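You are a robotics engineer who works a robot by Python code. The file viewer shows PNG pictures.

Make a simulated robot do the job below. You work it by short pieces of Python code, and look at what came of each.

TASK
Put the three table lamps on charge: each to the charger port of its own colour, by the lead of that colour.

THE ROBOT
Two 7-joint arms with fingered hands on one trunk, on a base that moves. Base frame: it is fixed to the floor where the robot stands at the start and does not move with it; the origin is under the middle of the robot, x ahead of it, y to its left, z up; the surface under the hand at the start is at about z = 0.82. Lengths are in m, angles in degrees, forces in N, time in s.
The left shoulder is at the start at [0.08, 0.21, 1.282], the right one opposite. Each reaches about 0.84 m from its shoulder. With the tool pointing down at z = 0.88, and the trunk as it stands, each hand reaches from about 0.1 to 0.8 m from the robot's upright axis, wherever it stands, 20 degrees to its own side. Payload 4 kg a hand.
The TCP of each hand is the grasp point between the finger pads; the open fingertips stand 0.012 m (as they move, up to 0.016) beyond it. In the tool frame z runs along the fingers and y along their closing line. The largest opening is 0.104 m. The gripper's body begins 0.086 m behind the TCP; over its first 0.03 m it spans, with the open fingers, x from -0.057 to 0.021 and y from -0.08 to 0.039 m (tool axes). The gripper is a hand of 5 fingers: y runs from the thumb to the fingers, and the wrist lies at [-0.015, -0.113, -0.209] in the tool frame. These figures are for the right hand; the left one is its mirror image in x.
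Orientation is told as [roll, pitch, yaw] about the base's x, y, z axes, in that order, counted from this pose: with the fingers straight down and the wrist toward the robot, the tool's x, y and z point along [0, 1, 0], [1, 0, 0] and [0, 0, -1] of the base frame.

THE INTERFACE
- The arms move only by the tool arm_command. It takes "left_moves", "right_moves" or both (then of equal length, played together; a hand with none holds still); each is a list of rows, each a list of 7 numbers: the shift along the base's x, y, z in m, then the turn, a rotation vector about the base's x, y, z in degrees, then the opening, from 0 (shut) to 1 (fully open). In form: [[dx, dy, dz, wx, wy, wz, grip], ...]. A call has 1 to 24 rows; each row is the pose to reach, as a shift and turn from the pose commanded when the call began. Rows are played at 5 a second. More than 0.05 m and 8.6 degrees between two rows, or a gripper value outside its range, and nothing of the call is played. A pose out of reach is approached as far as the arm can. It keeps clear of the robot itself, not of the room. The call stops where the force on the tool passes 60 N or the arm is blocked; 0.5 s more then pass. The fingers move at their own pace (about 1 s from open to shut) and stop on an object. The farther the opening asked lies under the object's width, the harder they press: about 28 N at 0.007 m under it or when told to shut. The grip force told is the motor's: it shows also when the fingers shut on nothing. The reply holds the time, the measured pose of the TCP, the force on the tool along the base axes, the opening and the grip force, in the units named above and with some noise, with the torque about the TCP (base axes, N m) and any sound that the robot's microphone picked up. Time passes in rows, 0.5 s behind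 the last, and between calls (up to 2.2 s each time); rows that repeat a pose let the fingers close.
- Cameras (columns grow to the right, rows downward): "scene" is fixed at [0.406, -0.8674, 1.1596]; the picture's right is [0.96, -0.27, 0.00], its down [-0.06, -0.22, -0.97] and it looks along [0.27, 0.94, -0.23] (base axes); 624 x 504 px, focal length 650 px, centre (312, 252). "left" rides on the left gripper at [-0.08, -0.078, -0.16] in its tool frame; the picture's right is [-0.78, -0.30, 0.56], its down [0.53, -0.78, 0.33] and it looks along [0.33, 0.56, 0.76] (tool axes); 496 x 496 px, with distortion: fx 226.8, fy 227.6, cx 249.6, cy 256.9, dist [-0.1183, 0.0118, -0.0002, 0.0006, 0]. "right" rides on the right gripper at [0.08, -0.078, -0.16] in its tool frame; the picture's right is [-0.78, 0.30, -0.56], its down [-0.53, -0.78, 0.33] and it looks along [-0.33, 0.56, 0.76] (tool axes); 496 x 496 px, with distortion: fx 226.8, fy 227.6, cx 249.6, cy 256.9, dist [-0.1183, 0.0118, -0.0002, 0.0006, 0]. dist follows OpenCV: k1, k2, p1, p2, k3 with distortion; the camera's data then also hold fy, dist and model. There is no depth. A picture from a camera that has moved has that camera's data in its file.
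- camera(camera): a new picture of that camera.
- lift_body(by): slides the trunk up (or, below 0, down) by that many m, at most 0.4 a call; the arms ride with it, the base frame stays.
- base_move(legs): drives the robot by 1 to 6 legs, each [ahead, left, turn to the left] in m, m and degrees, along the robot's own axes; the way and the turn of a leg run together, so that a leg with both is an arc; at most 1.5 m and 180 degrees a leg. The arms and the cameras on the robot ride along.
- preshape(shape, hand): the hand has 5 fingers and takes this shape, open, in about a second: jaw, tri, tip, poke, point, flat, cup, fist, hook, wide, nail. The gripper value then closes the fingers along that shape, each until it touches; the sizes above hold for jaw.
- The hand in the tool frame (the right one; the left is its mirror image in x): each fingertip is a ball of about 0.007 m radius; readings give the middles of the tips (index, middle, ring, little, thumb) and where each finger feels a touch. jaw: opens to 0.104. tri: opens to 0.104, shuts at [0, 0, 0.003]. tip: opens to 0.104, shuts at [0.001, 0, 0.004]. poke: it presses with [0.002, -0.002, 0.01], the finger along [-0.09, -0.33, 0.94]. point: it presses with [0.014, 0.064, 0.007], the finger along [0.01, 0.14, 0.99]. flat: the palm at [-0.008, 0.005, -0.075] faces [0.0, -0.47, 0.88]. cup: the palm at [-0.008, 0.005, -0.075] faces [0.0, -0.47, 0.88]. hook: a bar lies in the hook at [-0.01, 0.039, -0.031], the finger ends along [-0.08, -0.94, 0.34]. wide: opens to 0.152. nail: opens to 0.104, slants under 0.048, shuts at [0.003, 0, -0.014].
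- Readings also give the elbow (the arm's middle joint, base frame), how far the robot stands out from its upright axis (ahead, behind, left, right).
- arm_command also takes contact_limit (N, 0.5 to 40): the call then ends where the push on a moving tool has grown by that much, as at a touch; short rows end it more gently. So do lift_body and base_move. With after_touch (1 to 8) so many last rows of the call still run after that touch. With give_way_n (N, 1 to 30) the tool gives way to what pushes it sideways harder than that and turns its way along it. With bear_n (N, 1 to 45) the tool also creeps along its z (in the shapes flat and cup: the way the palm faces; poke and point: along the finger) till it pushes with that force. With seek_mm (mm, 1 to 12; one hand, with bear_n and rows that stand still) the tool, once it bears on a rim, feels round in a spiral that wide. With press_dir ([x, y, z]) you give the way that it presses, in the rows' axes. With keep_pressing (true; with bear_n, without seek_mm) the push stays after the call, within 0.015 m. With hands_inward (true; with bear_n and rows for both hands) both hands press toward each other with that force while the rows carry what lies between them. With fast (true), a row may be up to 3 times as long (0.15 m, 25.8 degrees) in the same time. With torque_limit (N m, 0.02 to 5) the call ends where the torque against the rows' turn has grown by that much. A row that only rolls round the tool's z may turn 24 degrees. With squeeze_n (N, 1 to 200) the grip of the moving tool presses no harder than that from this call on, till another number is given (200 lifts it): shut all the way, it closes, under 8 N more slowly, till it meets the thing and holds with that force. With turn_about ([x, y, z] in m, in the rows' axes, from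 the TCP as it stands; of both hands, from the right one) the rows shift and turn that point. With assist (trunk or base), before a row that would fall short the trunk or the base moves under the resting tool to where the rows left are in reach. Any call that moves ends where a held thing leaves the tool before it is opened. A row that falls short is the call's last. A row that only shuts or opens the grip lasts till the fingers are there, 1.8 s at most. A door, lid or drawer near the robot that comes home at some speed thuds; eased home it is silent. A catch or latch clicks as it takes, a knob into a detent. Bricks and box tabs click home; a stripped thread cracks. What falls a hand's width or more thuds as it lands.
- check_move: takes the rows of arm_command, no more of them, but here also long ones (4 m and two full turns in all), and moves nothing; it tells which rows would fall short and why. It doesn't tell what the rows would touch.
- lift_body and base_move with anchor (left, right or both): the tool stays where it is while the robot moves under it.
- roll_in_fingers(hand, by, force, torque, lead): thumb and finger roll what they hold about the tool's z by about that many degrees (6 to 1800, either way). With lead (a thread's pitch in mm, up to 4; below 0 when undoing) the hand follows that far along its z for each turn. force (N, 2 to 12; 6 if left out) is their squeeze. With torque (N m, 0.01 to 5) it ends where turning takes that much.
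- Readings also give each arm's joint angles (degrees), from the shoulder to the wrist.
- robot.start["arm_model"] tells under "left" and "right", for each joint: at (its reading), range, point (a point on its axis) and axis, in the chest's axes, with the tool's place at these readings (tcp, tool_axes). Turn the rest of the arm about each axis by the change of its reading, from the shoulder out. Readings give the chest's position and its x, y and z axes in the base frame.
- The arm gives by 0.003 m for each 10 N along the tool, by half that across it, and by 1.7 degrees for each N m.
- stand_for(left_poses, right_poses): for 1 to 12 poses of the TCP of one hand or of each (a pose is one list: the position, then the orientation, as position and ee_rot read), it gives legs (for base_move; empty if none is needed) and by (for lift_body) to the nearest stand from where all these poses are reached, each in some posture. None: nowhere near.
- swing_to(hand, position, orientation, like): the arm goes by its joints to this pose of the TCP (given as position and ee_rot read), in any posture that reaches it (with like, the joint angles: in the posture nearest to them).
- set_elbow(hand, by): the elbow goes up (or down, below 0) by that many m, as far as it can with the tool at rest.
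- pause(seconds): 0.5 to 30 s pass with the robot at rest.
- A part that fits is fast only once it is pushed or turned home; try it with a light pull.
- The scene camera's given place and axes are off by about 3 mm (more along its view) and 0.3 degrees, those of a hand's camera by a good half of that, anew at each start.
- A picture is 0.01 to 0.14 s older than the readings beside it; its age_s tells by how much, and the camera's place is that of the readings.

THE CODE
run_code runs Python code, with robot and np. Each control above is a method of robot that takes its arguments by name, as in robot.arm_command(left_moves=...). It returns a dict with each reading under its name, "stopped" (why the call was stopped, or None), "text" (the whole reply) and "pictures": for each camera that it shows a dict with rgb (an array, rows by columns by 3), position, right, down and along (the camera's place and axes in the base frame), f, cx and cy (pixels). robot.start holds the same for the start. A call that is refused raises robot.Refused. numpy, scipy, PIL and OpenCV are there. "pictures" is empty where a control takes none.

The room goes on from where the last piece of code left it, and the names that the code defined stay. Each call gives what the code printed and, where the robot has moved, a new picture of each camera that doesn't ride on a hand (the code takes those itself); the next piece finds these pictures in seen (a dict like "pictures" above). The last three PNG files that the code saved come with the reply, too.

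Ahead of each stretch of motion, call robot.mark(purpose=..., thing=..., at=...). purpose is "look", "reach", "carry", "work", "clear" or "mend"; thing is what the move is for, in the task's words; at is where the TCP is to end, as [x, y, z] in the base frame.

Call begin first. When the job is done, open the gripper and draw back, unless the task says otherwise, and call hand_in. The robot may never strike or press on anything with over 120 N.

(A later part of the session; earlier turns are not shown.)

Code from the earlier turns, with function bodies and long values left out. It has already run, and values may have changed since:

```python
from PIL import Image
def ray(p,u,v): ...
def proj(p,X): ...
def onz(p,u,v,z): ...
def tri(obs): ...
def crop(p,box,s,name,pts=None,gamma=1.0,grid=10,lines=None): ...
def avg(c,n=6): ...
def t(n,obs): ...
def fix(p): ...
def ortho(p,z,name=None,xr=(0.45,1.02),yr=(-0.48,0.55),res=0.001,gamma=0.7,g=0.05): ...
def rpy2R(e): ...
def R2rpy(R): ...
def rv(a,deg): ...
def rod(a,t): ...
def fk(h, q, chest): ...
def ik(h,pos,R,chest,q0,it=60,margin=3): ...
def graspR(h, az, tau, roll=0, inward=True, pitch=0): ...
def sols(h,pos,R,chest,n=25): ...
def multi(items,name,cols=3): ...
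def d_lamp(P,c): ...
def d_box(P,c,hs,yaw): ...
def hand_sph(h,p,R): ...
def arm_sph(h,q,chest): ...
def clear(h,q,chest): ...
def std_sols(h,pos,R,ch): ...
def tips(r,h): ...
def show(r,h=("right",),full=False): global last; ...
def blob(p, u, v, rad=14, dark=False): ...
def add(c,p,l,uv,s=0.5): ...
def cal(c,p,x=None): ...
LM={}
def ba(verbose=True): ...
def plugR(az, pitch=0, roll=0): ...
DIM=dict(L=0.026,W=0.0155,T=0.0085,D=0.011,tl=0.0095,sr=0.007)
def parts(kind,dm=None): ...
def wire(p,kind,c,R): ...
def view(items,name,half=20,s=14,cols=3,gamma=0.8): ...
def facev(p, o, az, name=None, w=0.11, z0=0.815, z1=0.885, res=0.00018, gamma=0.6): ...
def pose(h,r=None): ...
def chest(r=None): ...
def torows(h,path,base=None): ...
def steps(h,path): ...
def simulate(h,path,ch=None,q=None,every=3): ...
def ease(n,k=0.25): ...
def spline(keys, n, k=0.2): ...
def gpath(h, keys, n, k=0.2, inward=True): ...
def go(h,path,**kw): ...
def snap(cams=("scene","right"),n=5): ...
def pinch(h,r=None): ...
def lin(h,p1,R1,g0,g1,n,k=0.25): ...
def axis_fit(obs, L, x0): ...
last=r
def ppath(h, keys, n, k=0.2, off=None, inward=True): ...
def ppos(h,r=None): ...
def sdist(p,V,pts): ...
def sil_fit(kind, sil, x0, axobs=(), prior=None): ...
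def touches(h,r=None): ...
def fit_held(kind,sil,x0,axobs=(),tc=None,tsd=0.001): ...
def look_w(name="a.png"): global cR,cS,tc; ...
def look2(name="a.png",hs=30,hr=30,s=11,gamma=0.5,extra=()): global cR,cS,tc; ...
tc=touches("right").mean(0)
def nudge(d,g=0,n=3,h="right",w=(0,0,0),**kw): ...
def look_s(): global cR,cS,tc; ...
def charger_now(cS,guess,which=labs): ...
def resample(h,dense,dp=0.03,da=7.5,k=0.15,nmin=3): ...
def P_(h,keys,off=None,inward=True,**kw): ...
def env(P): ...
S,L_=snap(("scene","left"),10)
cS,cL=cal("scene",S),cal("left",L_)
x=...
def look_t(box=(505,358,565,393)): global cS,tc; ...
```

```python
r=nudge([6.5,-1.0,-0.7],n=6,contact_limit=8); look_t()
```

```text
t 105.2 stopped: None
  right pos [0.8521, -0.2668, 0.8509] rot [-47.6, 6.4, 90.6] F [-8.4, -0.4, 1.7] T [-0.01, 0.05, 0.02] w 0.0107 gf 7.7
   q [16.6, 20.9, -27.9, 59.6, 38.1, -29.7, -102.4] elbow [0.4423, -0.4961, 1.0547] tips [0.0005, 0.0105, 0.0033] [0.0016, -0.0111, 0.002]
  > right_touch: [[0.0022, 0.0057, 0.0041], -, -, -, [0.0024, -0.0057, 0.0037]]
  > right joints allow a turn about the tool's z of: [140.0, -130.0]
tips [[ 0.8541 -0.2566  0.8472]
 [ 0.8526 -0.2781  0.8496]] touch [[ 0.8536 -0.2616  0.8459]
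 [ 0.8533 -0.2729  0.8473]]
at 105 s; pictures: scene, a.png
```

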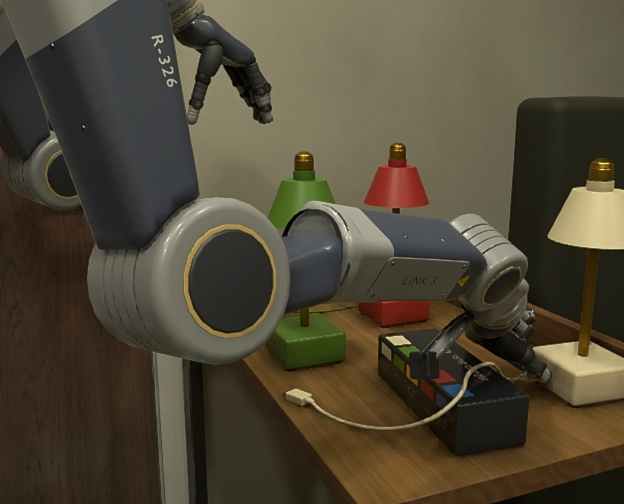

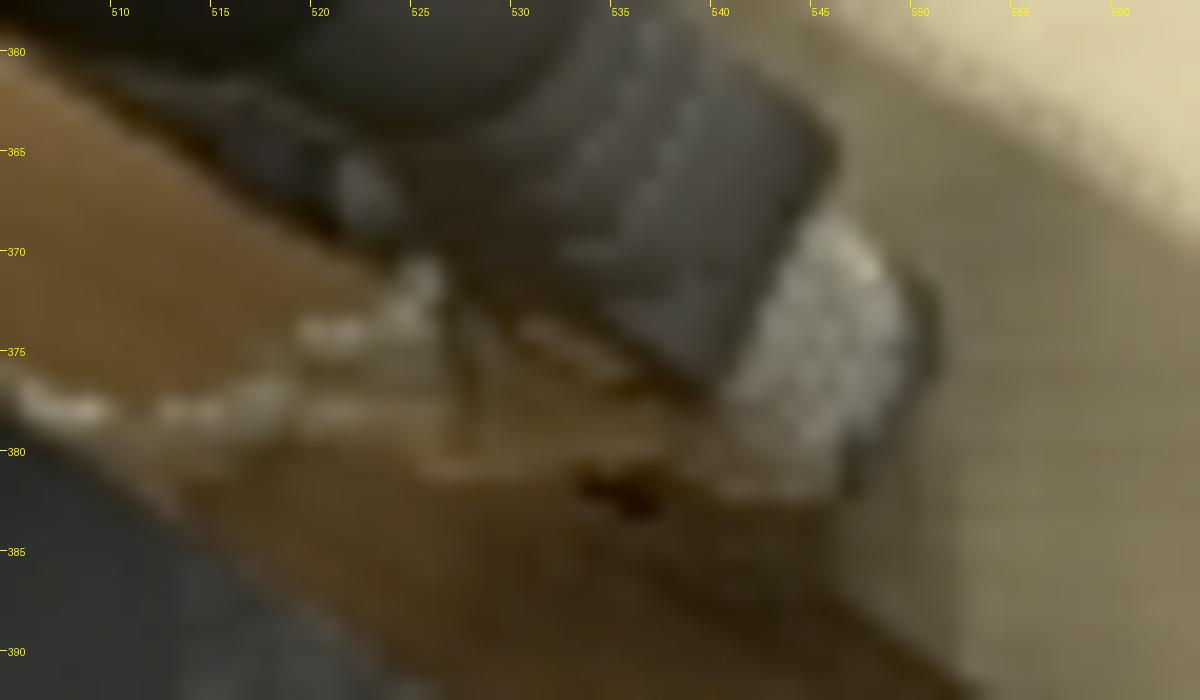

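```python
sk=LM["sock_w"]; Rp=plugR(1,0)
items=[]
for gap in (0.0045,0.0):
    c=sk-Rp[:,0]*(gap+DIM["L"]/2); items.append((cS,(505,358,565,393),20,dict(gamma=0.6,lines=wire(cS,"round",c,Rp))))
multi(items,"a.png",1)
R_=snap(("right",),6)[0];cR=cal("right",R_); c=sk-Rp[:,0]*(0.0045+DIM["L"]/2)
crop(cR,(215,270,285,330),14,"b.png",gamma=0.55,lines=wire(cR,"round",c,Rp))
```

```text
at 105 s; pictures: a.png, b.png
```

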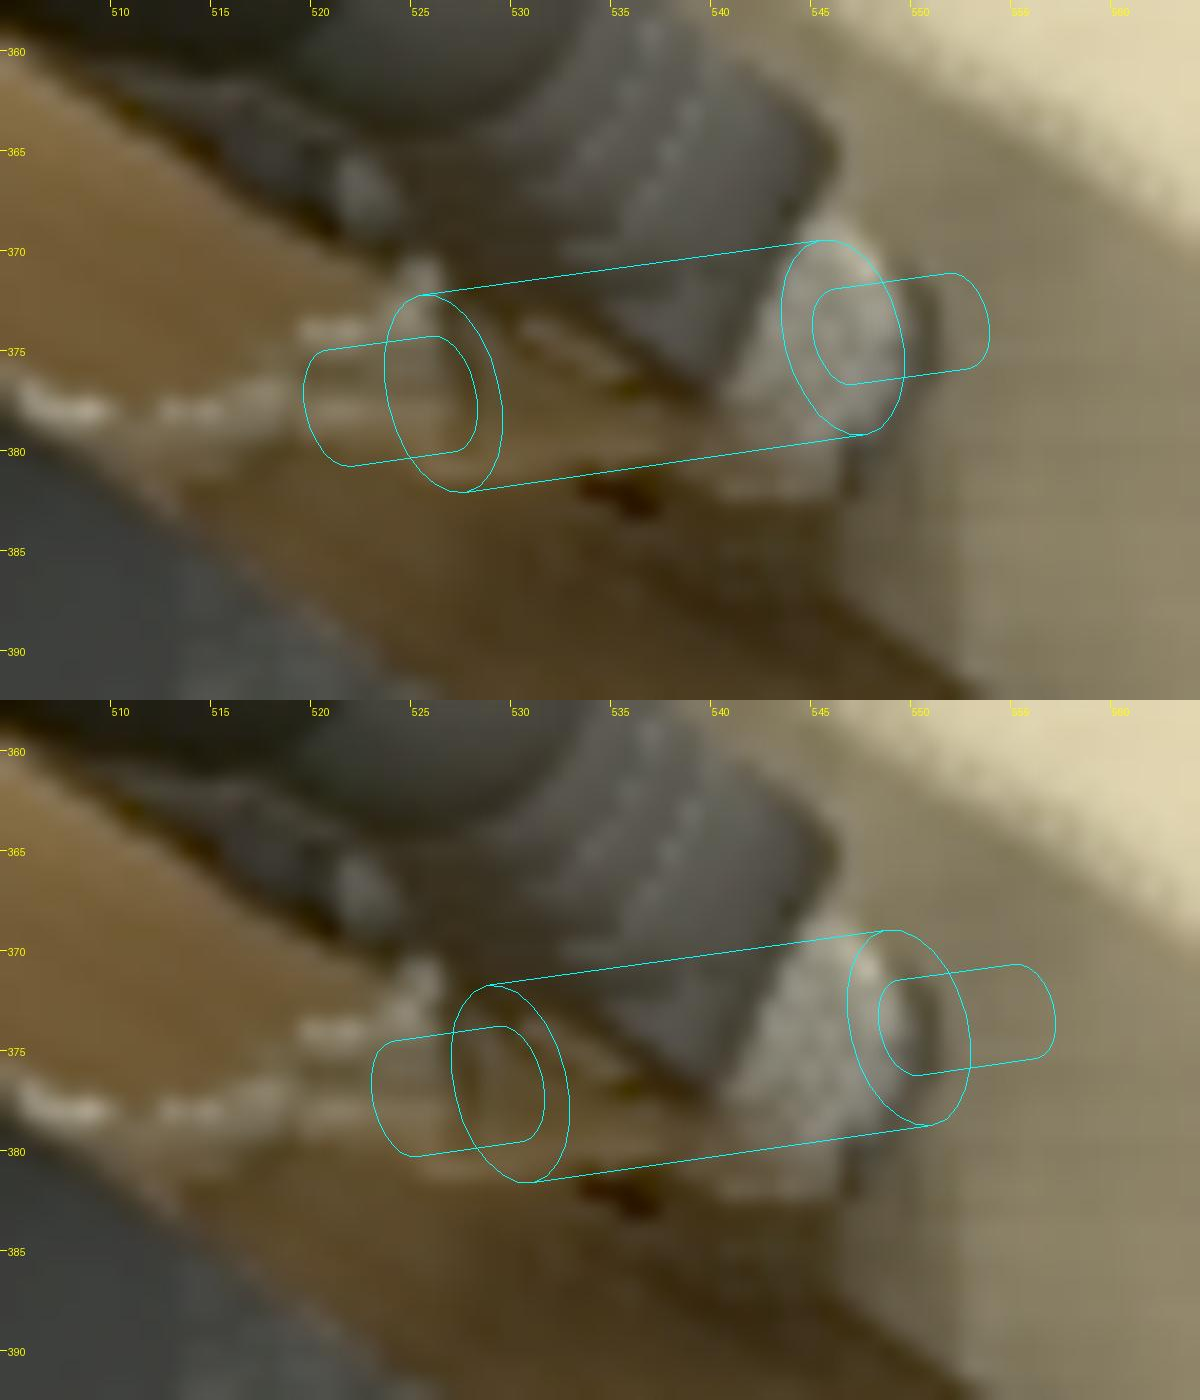

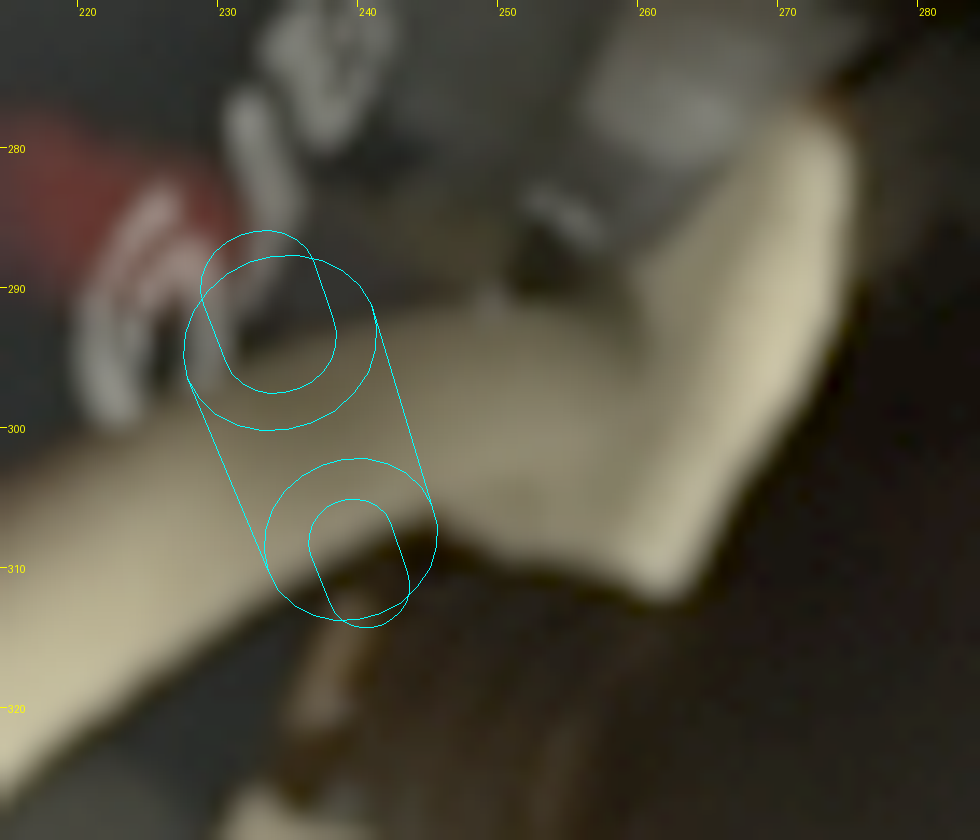

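```python
r=robot.arm_command(right_moves=[[0,0,-0.0002,0,0,0,0],[0,0,-0.0004,0,0,0,0],[0,0,-0.0004,0,0,0,0],[0,0,-0.0004,0,0,0,0]],bear_n=12,press_dir=[1,0.017,0]); show(r); look_t()
```

```text
t 106.4 stopped: None
  right pos [0.8548, -0.2664, 0.8527] rot [-47.8, 6.2, 90.6] F [-8.4, -0.3, 2.6] T [0.0, 0.02, -0.02] w 0.0113 gf 7.8
   q [16.7, 21.5, -28.1, 58.6, 39.7, -29.2, -103.8] elbow [0.4447, -0.4976, 1.0568] tips [0.0005, 0.0105, 0.0033] [0.0029, -0.0105, 0.0022]
  > right_touch: [[0.0022, 0.0061, 0.0033], -, -, -, [0.0029, -0.0049, 0.0027]]
  > right joints allow a turn about the tool's z of: [140.0, -120.0]
tips [[ 0.8568 -0.2562  0.849 ]
 [ 0.8546 -0.2772  0.8502]] touch [[ 0.8557 -0.2607  0.8482]
 [ 0.8549 -0.2717  0.8493]]
at 106 s; pictures: scene, a.png
```

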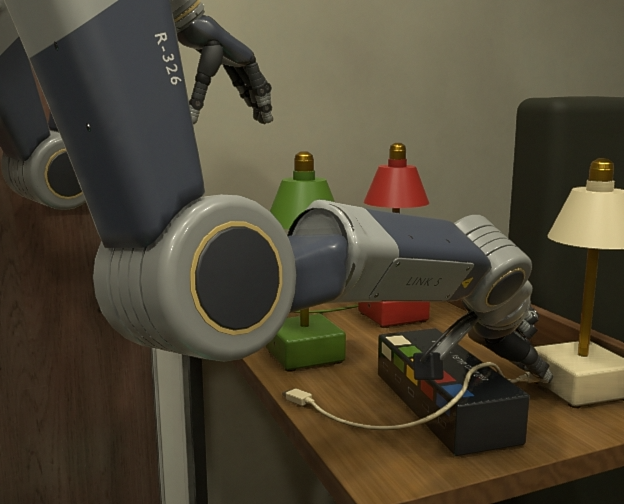

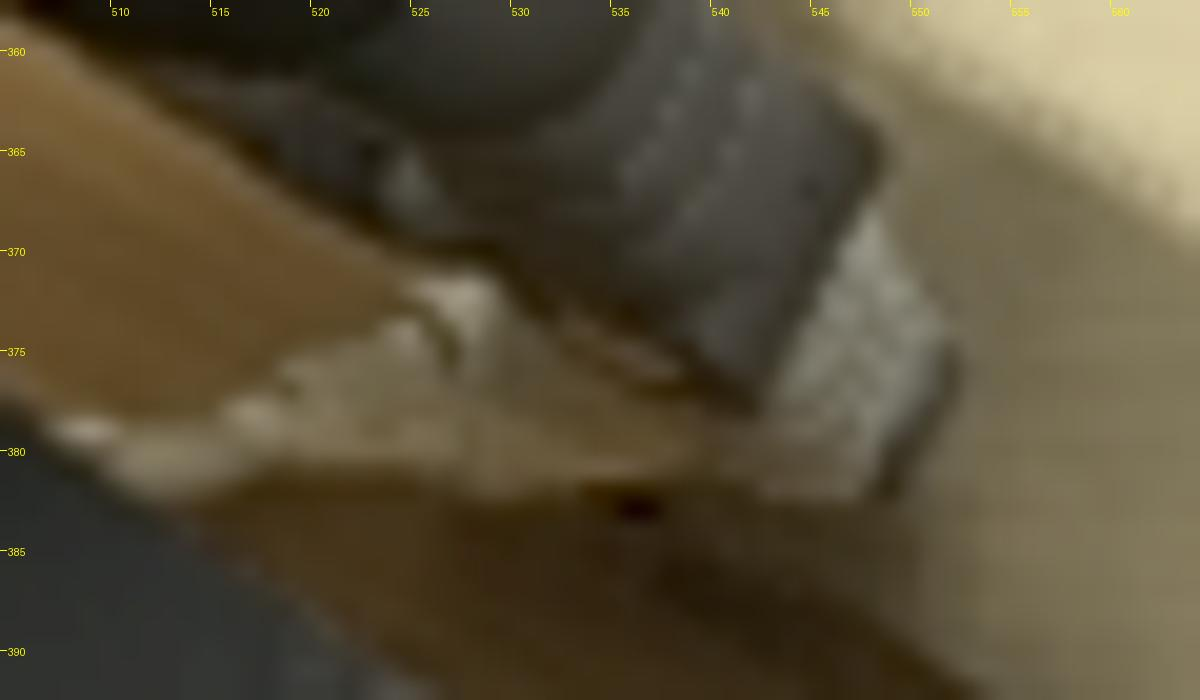

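```python
rows=[[-0.002,0,0.0005,0,0,0,0],[-0.004,0,0.001,0,0,0,0.17],[-0.004,0,0.001,0,0,0,0.19],[-0.007,-0.0005,-0.001,0,2,0,0.19],[-0.008,-0.0005,-0.003,0,3,0,0.19]]
r=robot.arm_command(right_moves=rows); show(r); look_t(); print(ppos("right"))
```

```text
t 108.3 stopped: None
  right pos [0.8528, -0.2668, 0.8487] rot [-45.3, 6.4, 90.7] F [0.4, -0.4, 0.3] T [-0.01, 0.01, 0.0] w 0.0204 gf 0.0
   q [16.7, 21.9, -27.6, 59.0, 38.4, -32.1, -101.3] elbow [0.4457, -0.4956, 1.0593] tips [0.0004, 0.017, 0.0033] [0.0001, -0.0182, 0.0034]
  > right joints allow a turn about the tool's z of: [150.0, -120.0]
tips [[ 0.8547 -0.2502  0.8442]
 [ 0.8554 -0.2851  0.8483]] touch []
[ 0.855  -0.2677  0.8462]
at 108 s; pictures: scene, a.png
```

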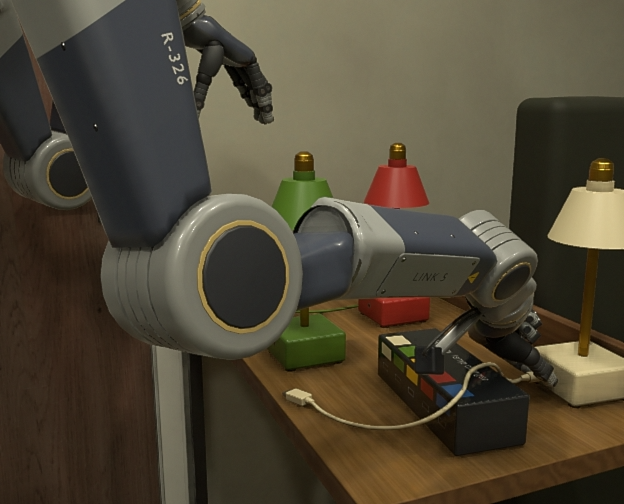

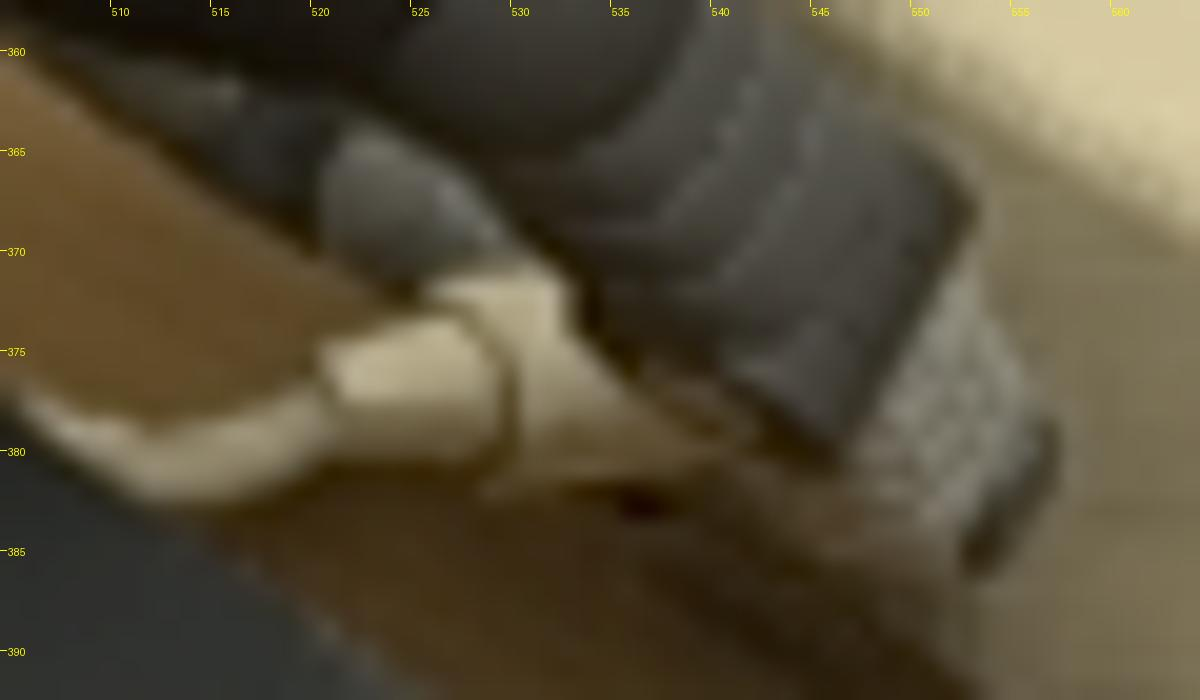

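```python
import inspect
print(DIM)
cS,cR=[cal(c,p) for c,p in zip(("scene","right"),snap())]
Image.fromarray(cS["rgb"]).resize((1248,1008),Image.BICUBIC).save("s.png")
Image.fromarray(cR["rgb"]).resize((992,992),Image.BICUBIC).save("r.png")
print(last["text"])
```

```text
{'L': 0.027, 'W': 0.0155, 'T': 0.0085, 'D': 0.0113, 'tl': 0.008, 'sr': 0.007}
clock: 108.3
left_position: [0.558, 0.0767, 1.1326]
left_ee_rot: [0.0, 0.1, 18.1]
left_force: [-0.2, -0.1, 0.3]
left_torque: [0.03, 0.02, 0.02]
left_width: 0.1037
left_grip_force: 0.1
left_shape: jaw
left_fingertips: [[-0.007, 0.0574, 0.0025], [0.0103, 0.0593, 0.004], [0.028, 0.0603, 0.0009], [0.043, 0.0569, -0.019], [0.0004, -0.0592, 0.0017]]
left_joint angles: [22.8, 30.4, -9.3, 119.7, 13.7, -112.6, -3.7]
left_elbow: [0.3203, -0.0012, 1.076]
right_position: [0.8528, -0.2668, 0.8487]
right_ee_rot: [-45.3, 6.4, 90.7]
right_force: [0.4, -0.4, 0.3]
right_torque: [-0.01, 0.01, 0.0]
right_width: 0.0204
right_grip_force: 0.0
right_shape: tip
right_fingertips: [[0.0004, 0.017, 0.0033], [-0.0089, -0.0035, -0.0476], [-0.0251, -0.0075, -0.056], [-0.0371, -0.0062, -0.0629], [0.0001, -0.0182, 0.0034]]
right_joint angles: [16.7, 21.9, -27.6, 59.0, 38.4, -32.1, -101.3]
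right_elbow: [0.4457, -0.4956, 1.0593]
right joints allow a turn about the tool's z of: [150.0, -120.0]
trunk travel left (down, up): [-0.718, 0.122]
robot x, y, heading: [0.208, -0.3154, 18.0]
stands out: [0.647, 0.27, 0.326, 0.302]
chest position: [0.2115, -0.3129, 1.3421]
chest axes: [[0.9507, 0.3102, -0.0025], [-0.3102, 0.9507, -0.0002], [0.0023, 0.001, 1.0]]
at 108 s; pictures: s.png, r.png
```

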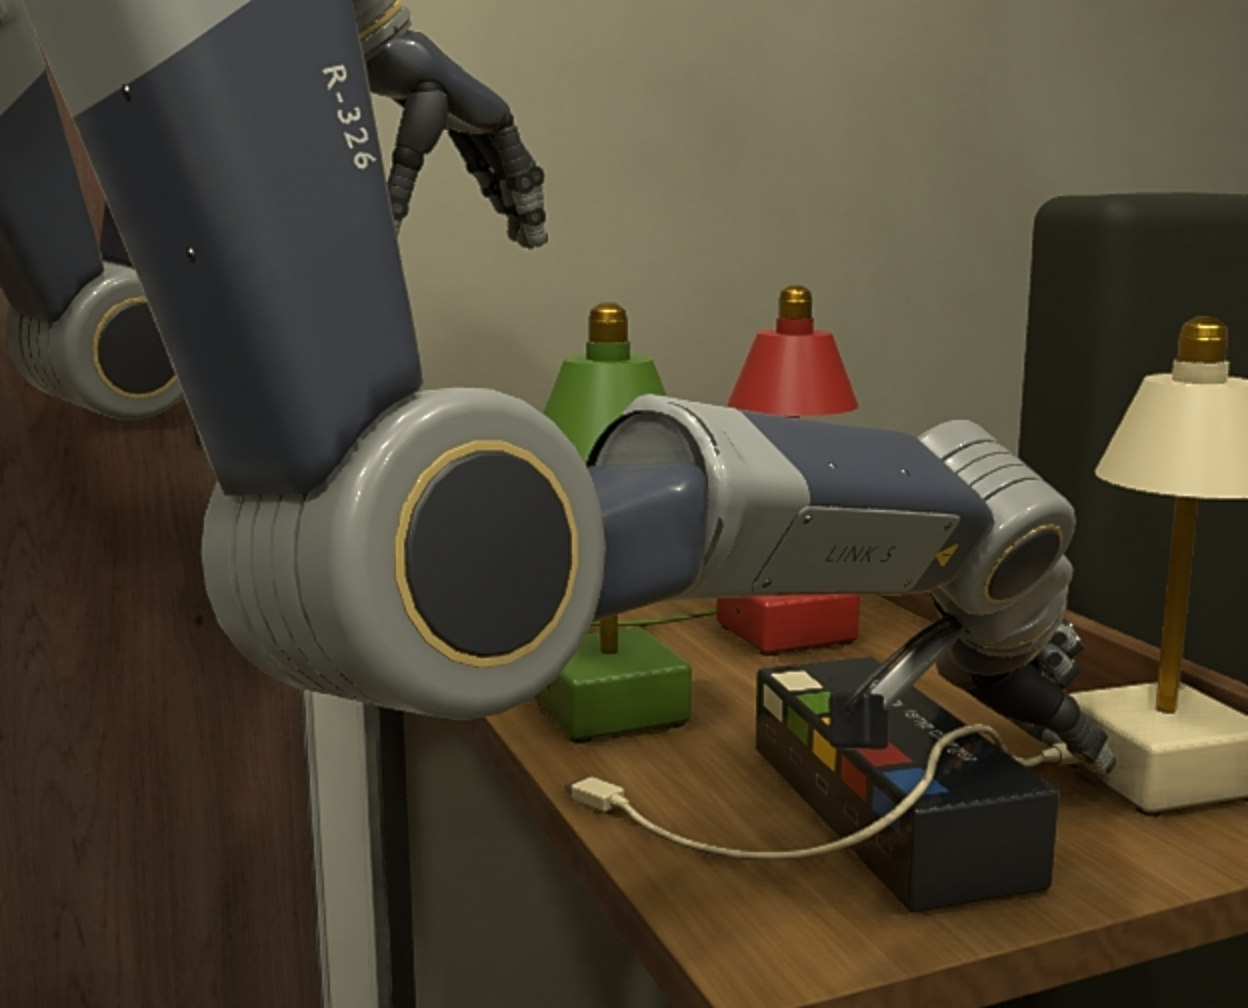

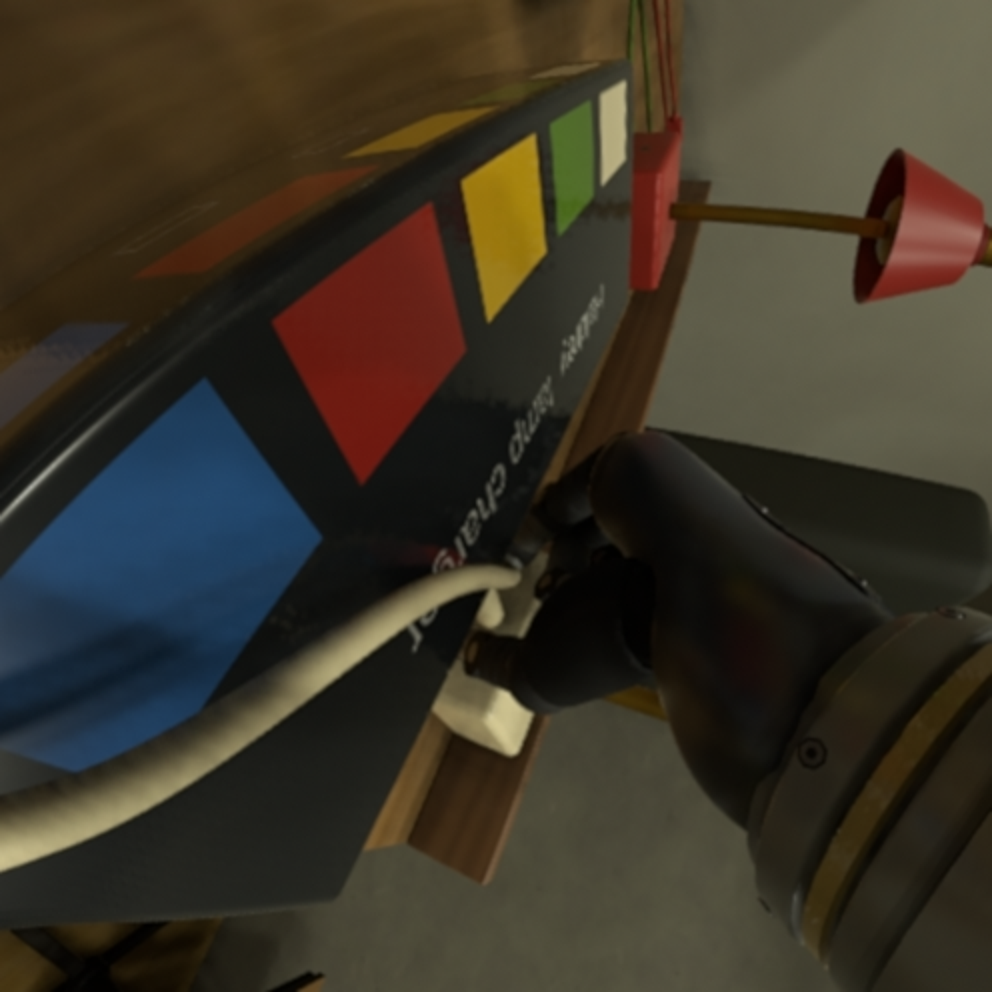

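```python
print(cR["position"])
robot.mark(purpose="work",thing="white lead's round plug into the white lamp",at=[0.853,-0.267,0.848])
rows=[[-0.0015,0.0001,-0.0005,0,0,0,0.17],[-0.003,0.0002,-0.001,0,0,0,0.12],[-0.003,0.0002,-0.001,0,0,0,0.0]]
r=robot.arm_command(right_moves=rows,squeeze_n=14); show(r)
look_t()
```

```text
[ 0.685  -0.3388  0.911 ]
t 109.7 stopped: None
  right pos [0.8503, -0.2685, 0.8467] rot [-45.3, 6.4, 90.7] F [1.1, 0.5, 0.0] T [-0.01, -0.02, -0.01] w 0.0123 gf 13.9
   q [16.8, 21.3, -27.6, 59.7, 38.0, -32.2, -101.1] elbow [0.4418, -0.4973, 1.0587] tips [0.0013, 0.0112, 0.0038] [-0.0004, -0.0099, 0.0021]
  > right_touch: [[0.0009, 0.0073, 0.0031], -, -, -, [0.0009, -0.0052, 0.0023]]
  > right joints allow a turn about the tool's z of: [150.0, -130.0]
tips [[ 0.852  -0.2577  0.8419]
 [ 0.8522 -0.2784  0.8466]] touch [[ 0.8518 -0.2615  0.8431]
 [ 0.8514 -0.2739  0.845 ]]
at 110 s; pictures: scene, a.png
```

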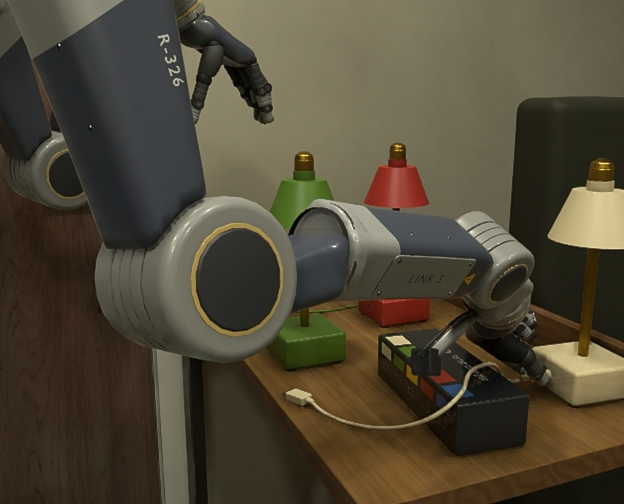

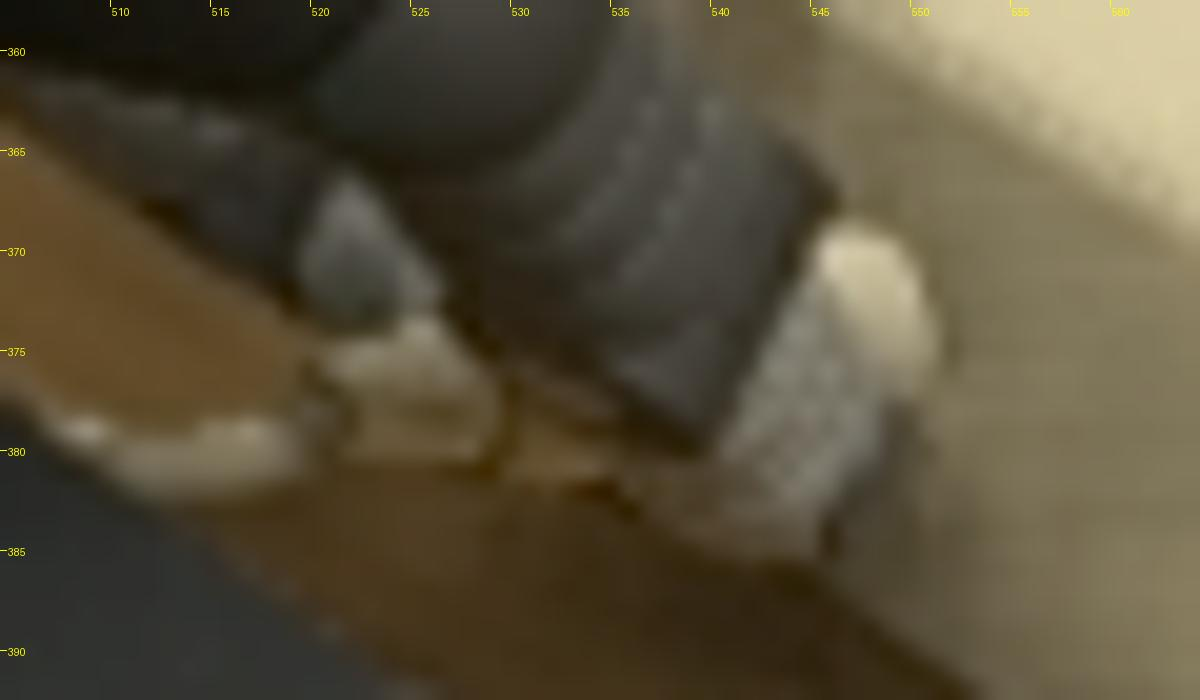

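```python
r=nudge((7.5,0.1,0),g=0,n=5,contact_limit=14)
look_t()
```

```text
t 111.1 stopped: None
  right pos [0.852, -0.2679, 0.8472] rot [-44.9, 6.3, 90.9] F [-8.3, -0.8, 0.8] T [-0.02, 0.01, 0.01] w 0.013 gf 13.6
   q [16.5, 22.3, -27.7, 58.2, 38.9, -32.1, -101.4] elbow [0.45, -0.4947, 1.0573] tips [0.0013, 0.0112, 0.0038] [0.0017, -0.0103, 0.0022]
  > right_touch: [[0.0022, 0.0055, 0.0033], -, -, -, [0.0021, -0.0056, 0.0025]]
  > right joints allow a turn about the tool's z of: [140.0, -120.0]
tips [[ 0.8536 -0.2571  0.8424]
 [ 0.8525 -0.2784  0.8456]] touch [[ 0.8527 -0.2628  0.8427]
 [ 0.8524 -0.2738  0.8446]]
at 111 s; pictures: scene, a.png
```

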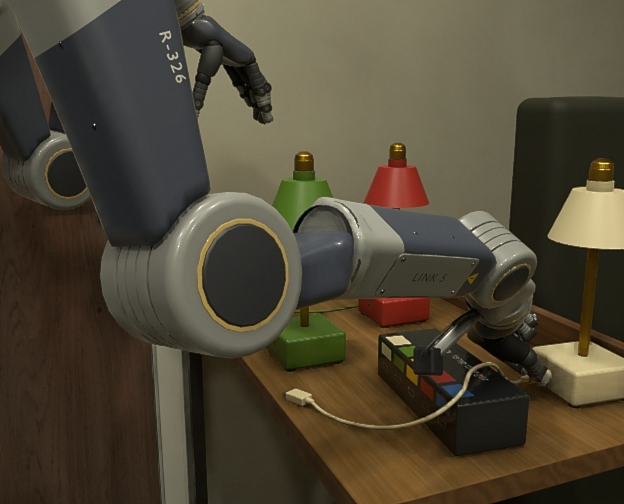

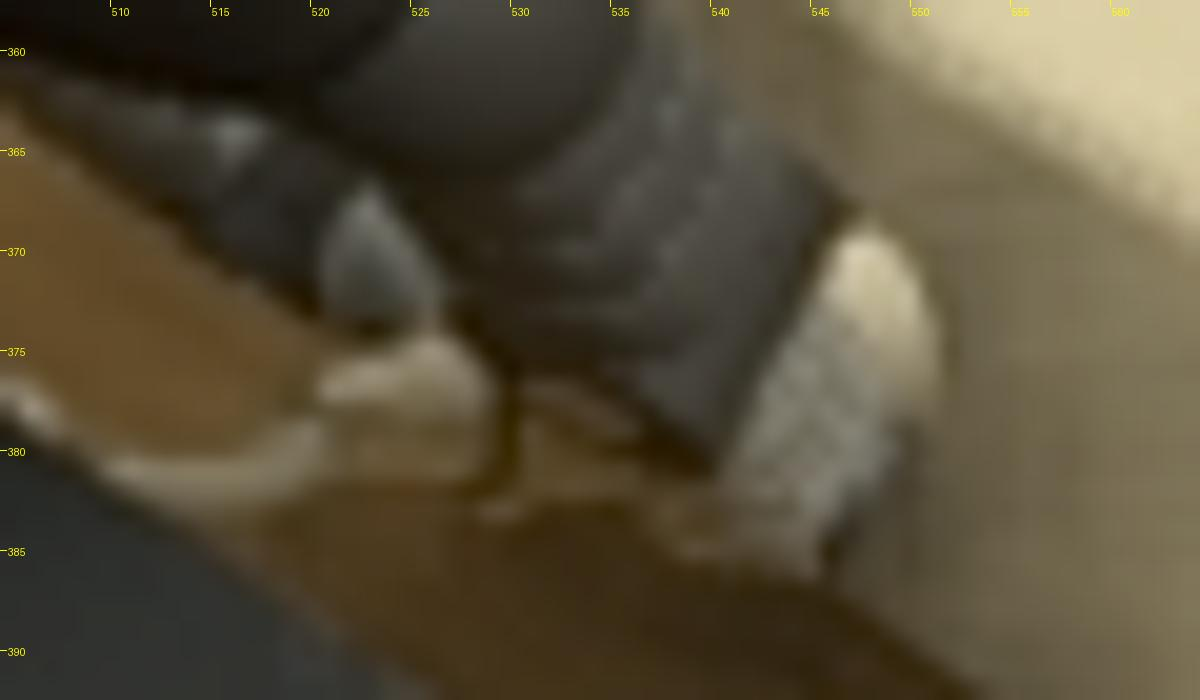

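```python
r=nudge((5,0,0.9),g=0,n=4,contact_limit=7)
look_t()
```

```text
t 112.1 stopped: None
  right pos [0.8568, -0.267, 0.8476] rot [-44.8, 6.5, 90.9] F [-10.3, -1.5, 1.9] T [-0.02, 0.04, 0.0] w 0.0129 gf 14.1
   q [16.2, 23.3, -27.7, 57.2, 39.3, -32.1, -101.4] elbow [0.4561, -0.4954, 1.0594] tips [0.0025, 0.0104, 0.003] [0.0024, -0.0116, 0.0024]
  > right_touch: [[0.0017, 0.006, 0.0024], -, -, -, [0.0022, -0.0057, 0.0015]]
  > right joints allow a turn about the tool's z of: [140.0, -110.0]
  > heard: snap
tips [[ 0.857  -0.2571  0.8426]
 [ 0.857  -0.2789  0.8455]] touch [[ 0.8572 -0.2614  0.844 ]
 [ 0.8564 -0.273   0.8456]]
at 112 s; pictures: scene, a.png
```

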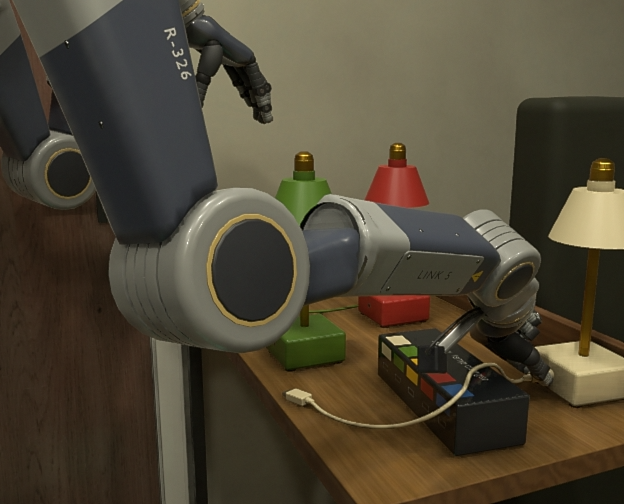

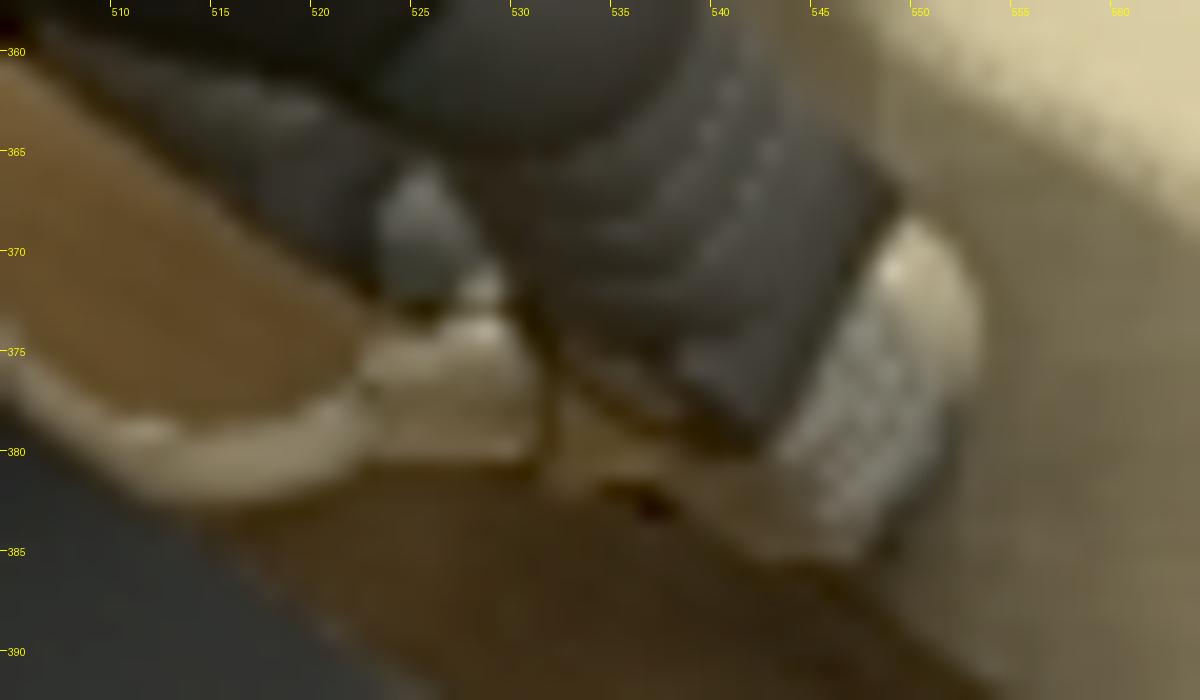

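```python
r=nudge((-9.5,0,-0.3),g=0,n=4)
look_t()
```

```text
t 113.4 stopped: None
  right pos [0.8532, -0.2684, 0.8486] rot [-45.1, 6.3, 90.6] F [2.5, 1.2, -0.5] T [0.03, 0.01, 0.0] w 0.0124 gf 13.9
   q [16.7, 21.9, -27.6, 59.0, 38.5, -32.1, -101.3] elbow [0.4455, -0.4947, 1.0577] tips [0.0016, 0.0111, 0.0032] [0.0012, -0.0109, 0.0017]
  > right_touch: [[0.0004, 0.0058, 0.003], -, -, -, [0.001, -0.005, 0.0016]]
  > right joints allow a turn about the tool's z of: [150.0, -120.0]
tips [[ 0.8542 -0.2577  0.844 ]
 [ 0.8537 -0.2795  0.8478]] touch [[ 0.855  -0.2629  0.8456]
 [ 0.8537 -0.2736  0.8473]]
at 113 s; pictures: scene, a.png
```

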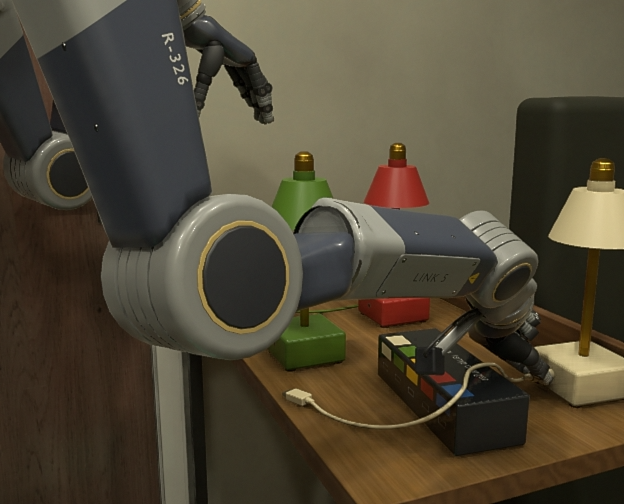

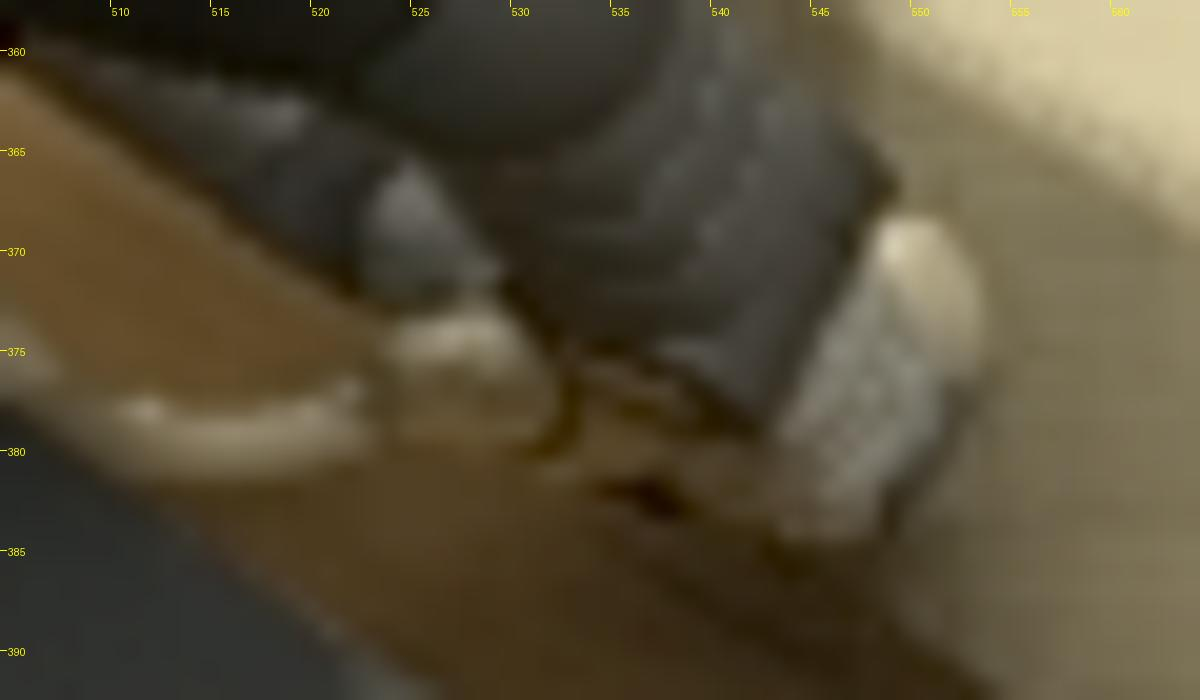

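```python
cS=cal("scene",snap(("scene",),12)[0])
c0=onz(cS,297,396,0.826); print(c0)
multi([(cS,(275,380,325,412),22,dict(gamma=0.8)),(cS,(275,380,325,412),22,dict(gamma=0.8,lines=wire(cS,"flat",c0,plugR(116))))],"a.png",1)
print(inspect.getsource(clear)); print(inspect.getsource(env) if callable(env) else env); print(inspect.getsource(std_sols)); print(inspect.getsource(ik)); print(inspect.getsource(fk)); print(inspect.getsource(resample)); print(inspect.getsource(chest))
```

```text
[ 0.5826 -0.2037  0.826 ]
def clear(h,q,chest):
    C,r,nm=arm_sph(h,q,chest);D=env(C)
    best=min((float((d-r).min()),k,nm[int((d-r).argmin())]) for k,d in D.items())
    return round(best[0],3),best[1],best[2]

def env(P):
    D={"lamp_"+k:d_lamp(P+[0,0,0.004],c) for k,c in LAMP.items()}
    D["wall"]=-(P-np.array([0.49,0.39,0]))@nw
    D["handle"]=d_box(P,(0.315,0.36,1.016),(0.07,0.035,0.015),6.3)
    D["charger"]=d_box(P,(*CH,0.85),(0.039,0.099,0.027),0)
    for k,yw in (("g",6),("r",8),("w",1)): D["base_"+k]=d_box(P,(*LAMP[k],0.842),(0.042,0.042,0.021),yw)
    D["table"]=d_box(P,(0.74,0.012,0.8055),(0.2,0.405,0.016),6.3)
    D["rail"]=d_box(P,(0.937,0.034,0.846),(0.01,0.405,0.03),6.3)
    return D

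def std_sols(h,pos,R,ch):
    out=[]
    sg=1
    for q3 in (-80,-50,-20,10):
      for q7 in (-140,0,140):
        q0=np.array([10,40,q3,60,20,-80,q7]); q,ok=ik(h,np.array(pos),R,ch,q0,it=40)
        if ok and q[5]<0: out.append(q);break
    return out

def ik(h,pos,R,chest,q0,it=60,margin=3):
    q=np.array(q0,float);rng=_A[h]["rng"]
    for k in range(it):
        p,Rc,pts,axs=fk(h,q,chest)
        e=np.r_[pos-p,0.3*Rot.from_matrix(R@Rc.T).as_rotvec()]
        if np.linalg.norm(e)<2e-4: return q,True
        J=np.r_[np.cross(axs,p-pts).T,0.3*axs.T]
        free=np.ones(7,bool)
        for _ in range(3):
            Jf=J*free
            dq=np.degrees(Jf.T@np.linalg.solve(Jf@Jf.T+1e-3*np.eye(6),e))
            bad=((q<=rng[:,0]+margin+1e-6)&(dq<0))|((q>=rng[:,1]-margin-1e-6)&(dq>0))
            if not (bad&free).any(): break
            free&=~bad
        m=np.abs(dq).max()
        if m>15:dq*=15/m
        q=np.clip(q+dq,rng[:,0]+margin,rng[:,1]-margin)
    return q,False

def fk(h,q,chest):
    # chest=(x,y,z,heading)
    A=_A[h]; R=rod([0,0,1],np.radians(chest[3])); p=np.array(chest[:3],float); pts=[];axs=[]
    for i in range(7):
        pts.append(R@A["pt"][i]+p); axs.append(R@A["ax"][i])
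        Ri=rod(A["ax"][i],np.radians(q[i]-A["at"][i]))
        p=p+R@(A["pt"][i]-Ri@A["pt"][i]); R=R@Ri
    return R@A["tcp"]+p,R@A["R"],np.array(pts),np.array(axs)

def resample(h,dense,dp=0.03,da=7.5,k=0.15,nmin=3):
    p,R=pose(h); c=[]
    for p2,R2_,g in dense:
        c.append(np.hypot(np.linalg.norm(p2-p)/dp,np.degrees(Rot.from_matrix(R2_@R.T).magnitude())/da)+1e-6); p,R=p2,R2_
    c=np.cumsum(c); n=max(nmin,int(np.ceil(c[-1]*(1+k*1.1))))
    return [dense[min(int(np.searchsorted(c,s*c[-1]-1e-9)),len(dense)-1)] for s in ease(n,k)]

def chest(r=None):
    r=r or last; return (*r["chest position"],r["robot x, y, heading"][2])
at 113 s; pictures: a.png
```

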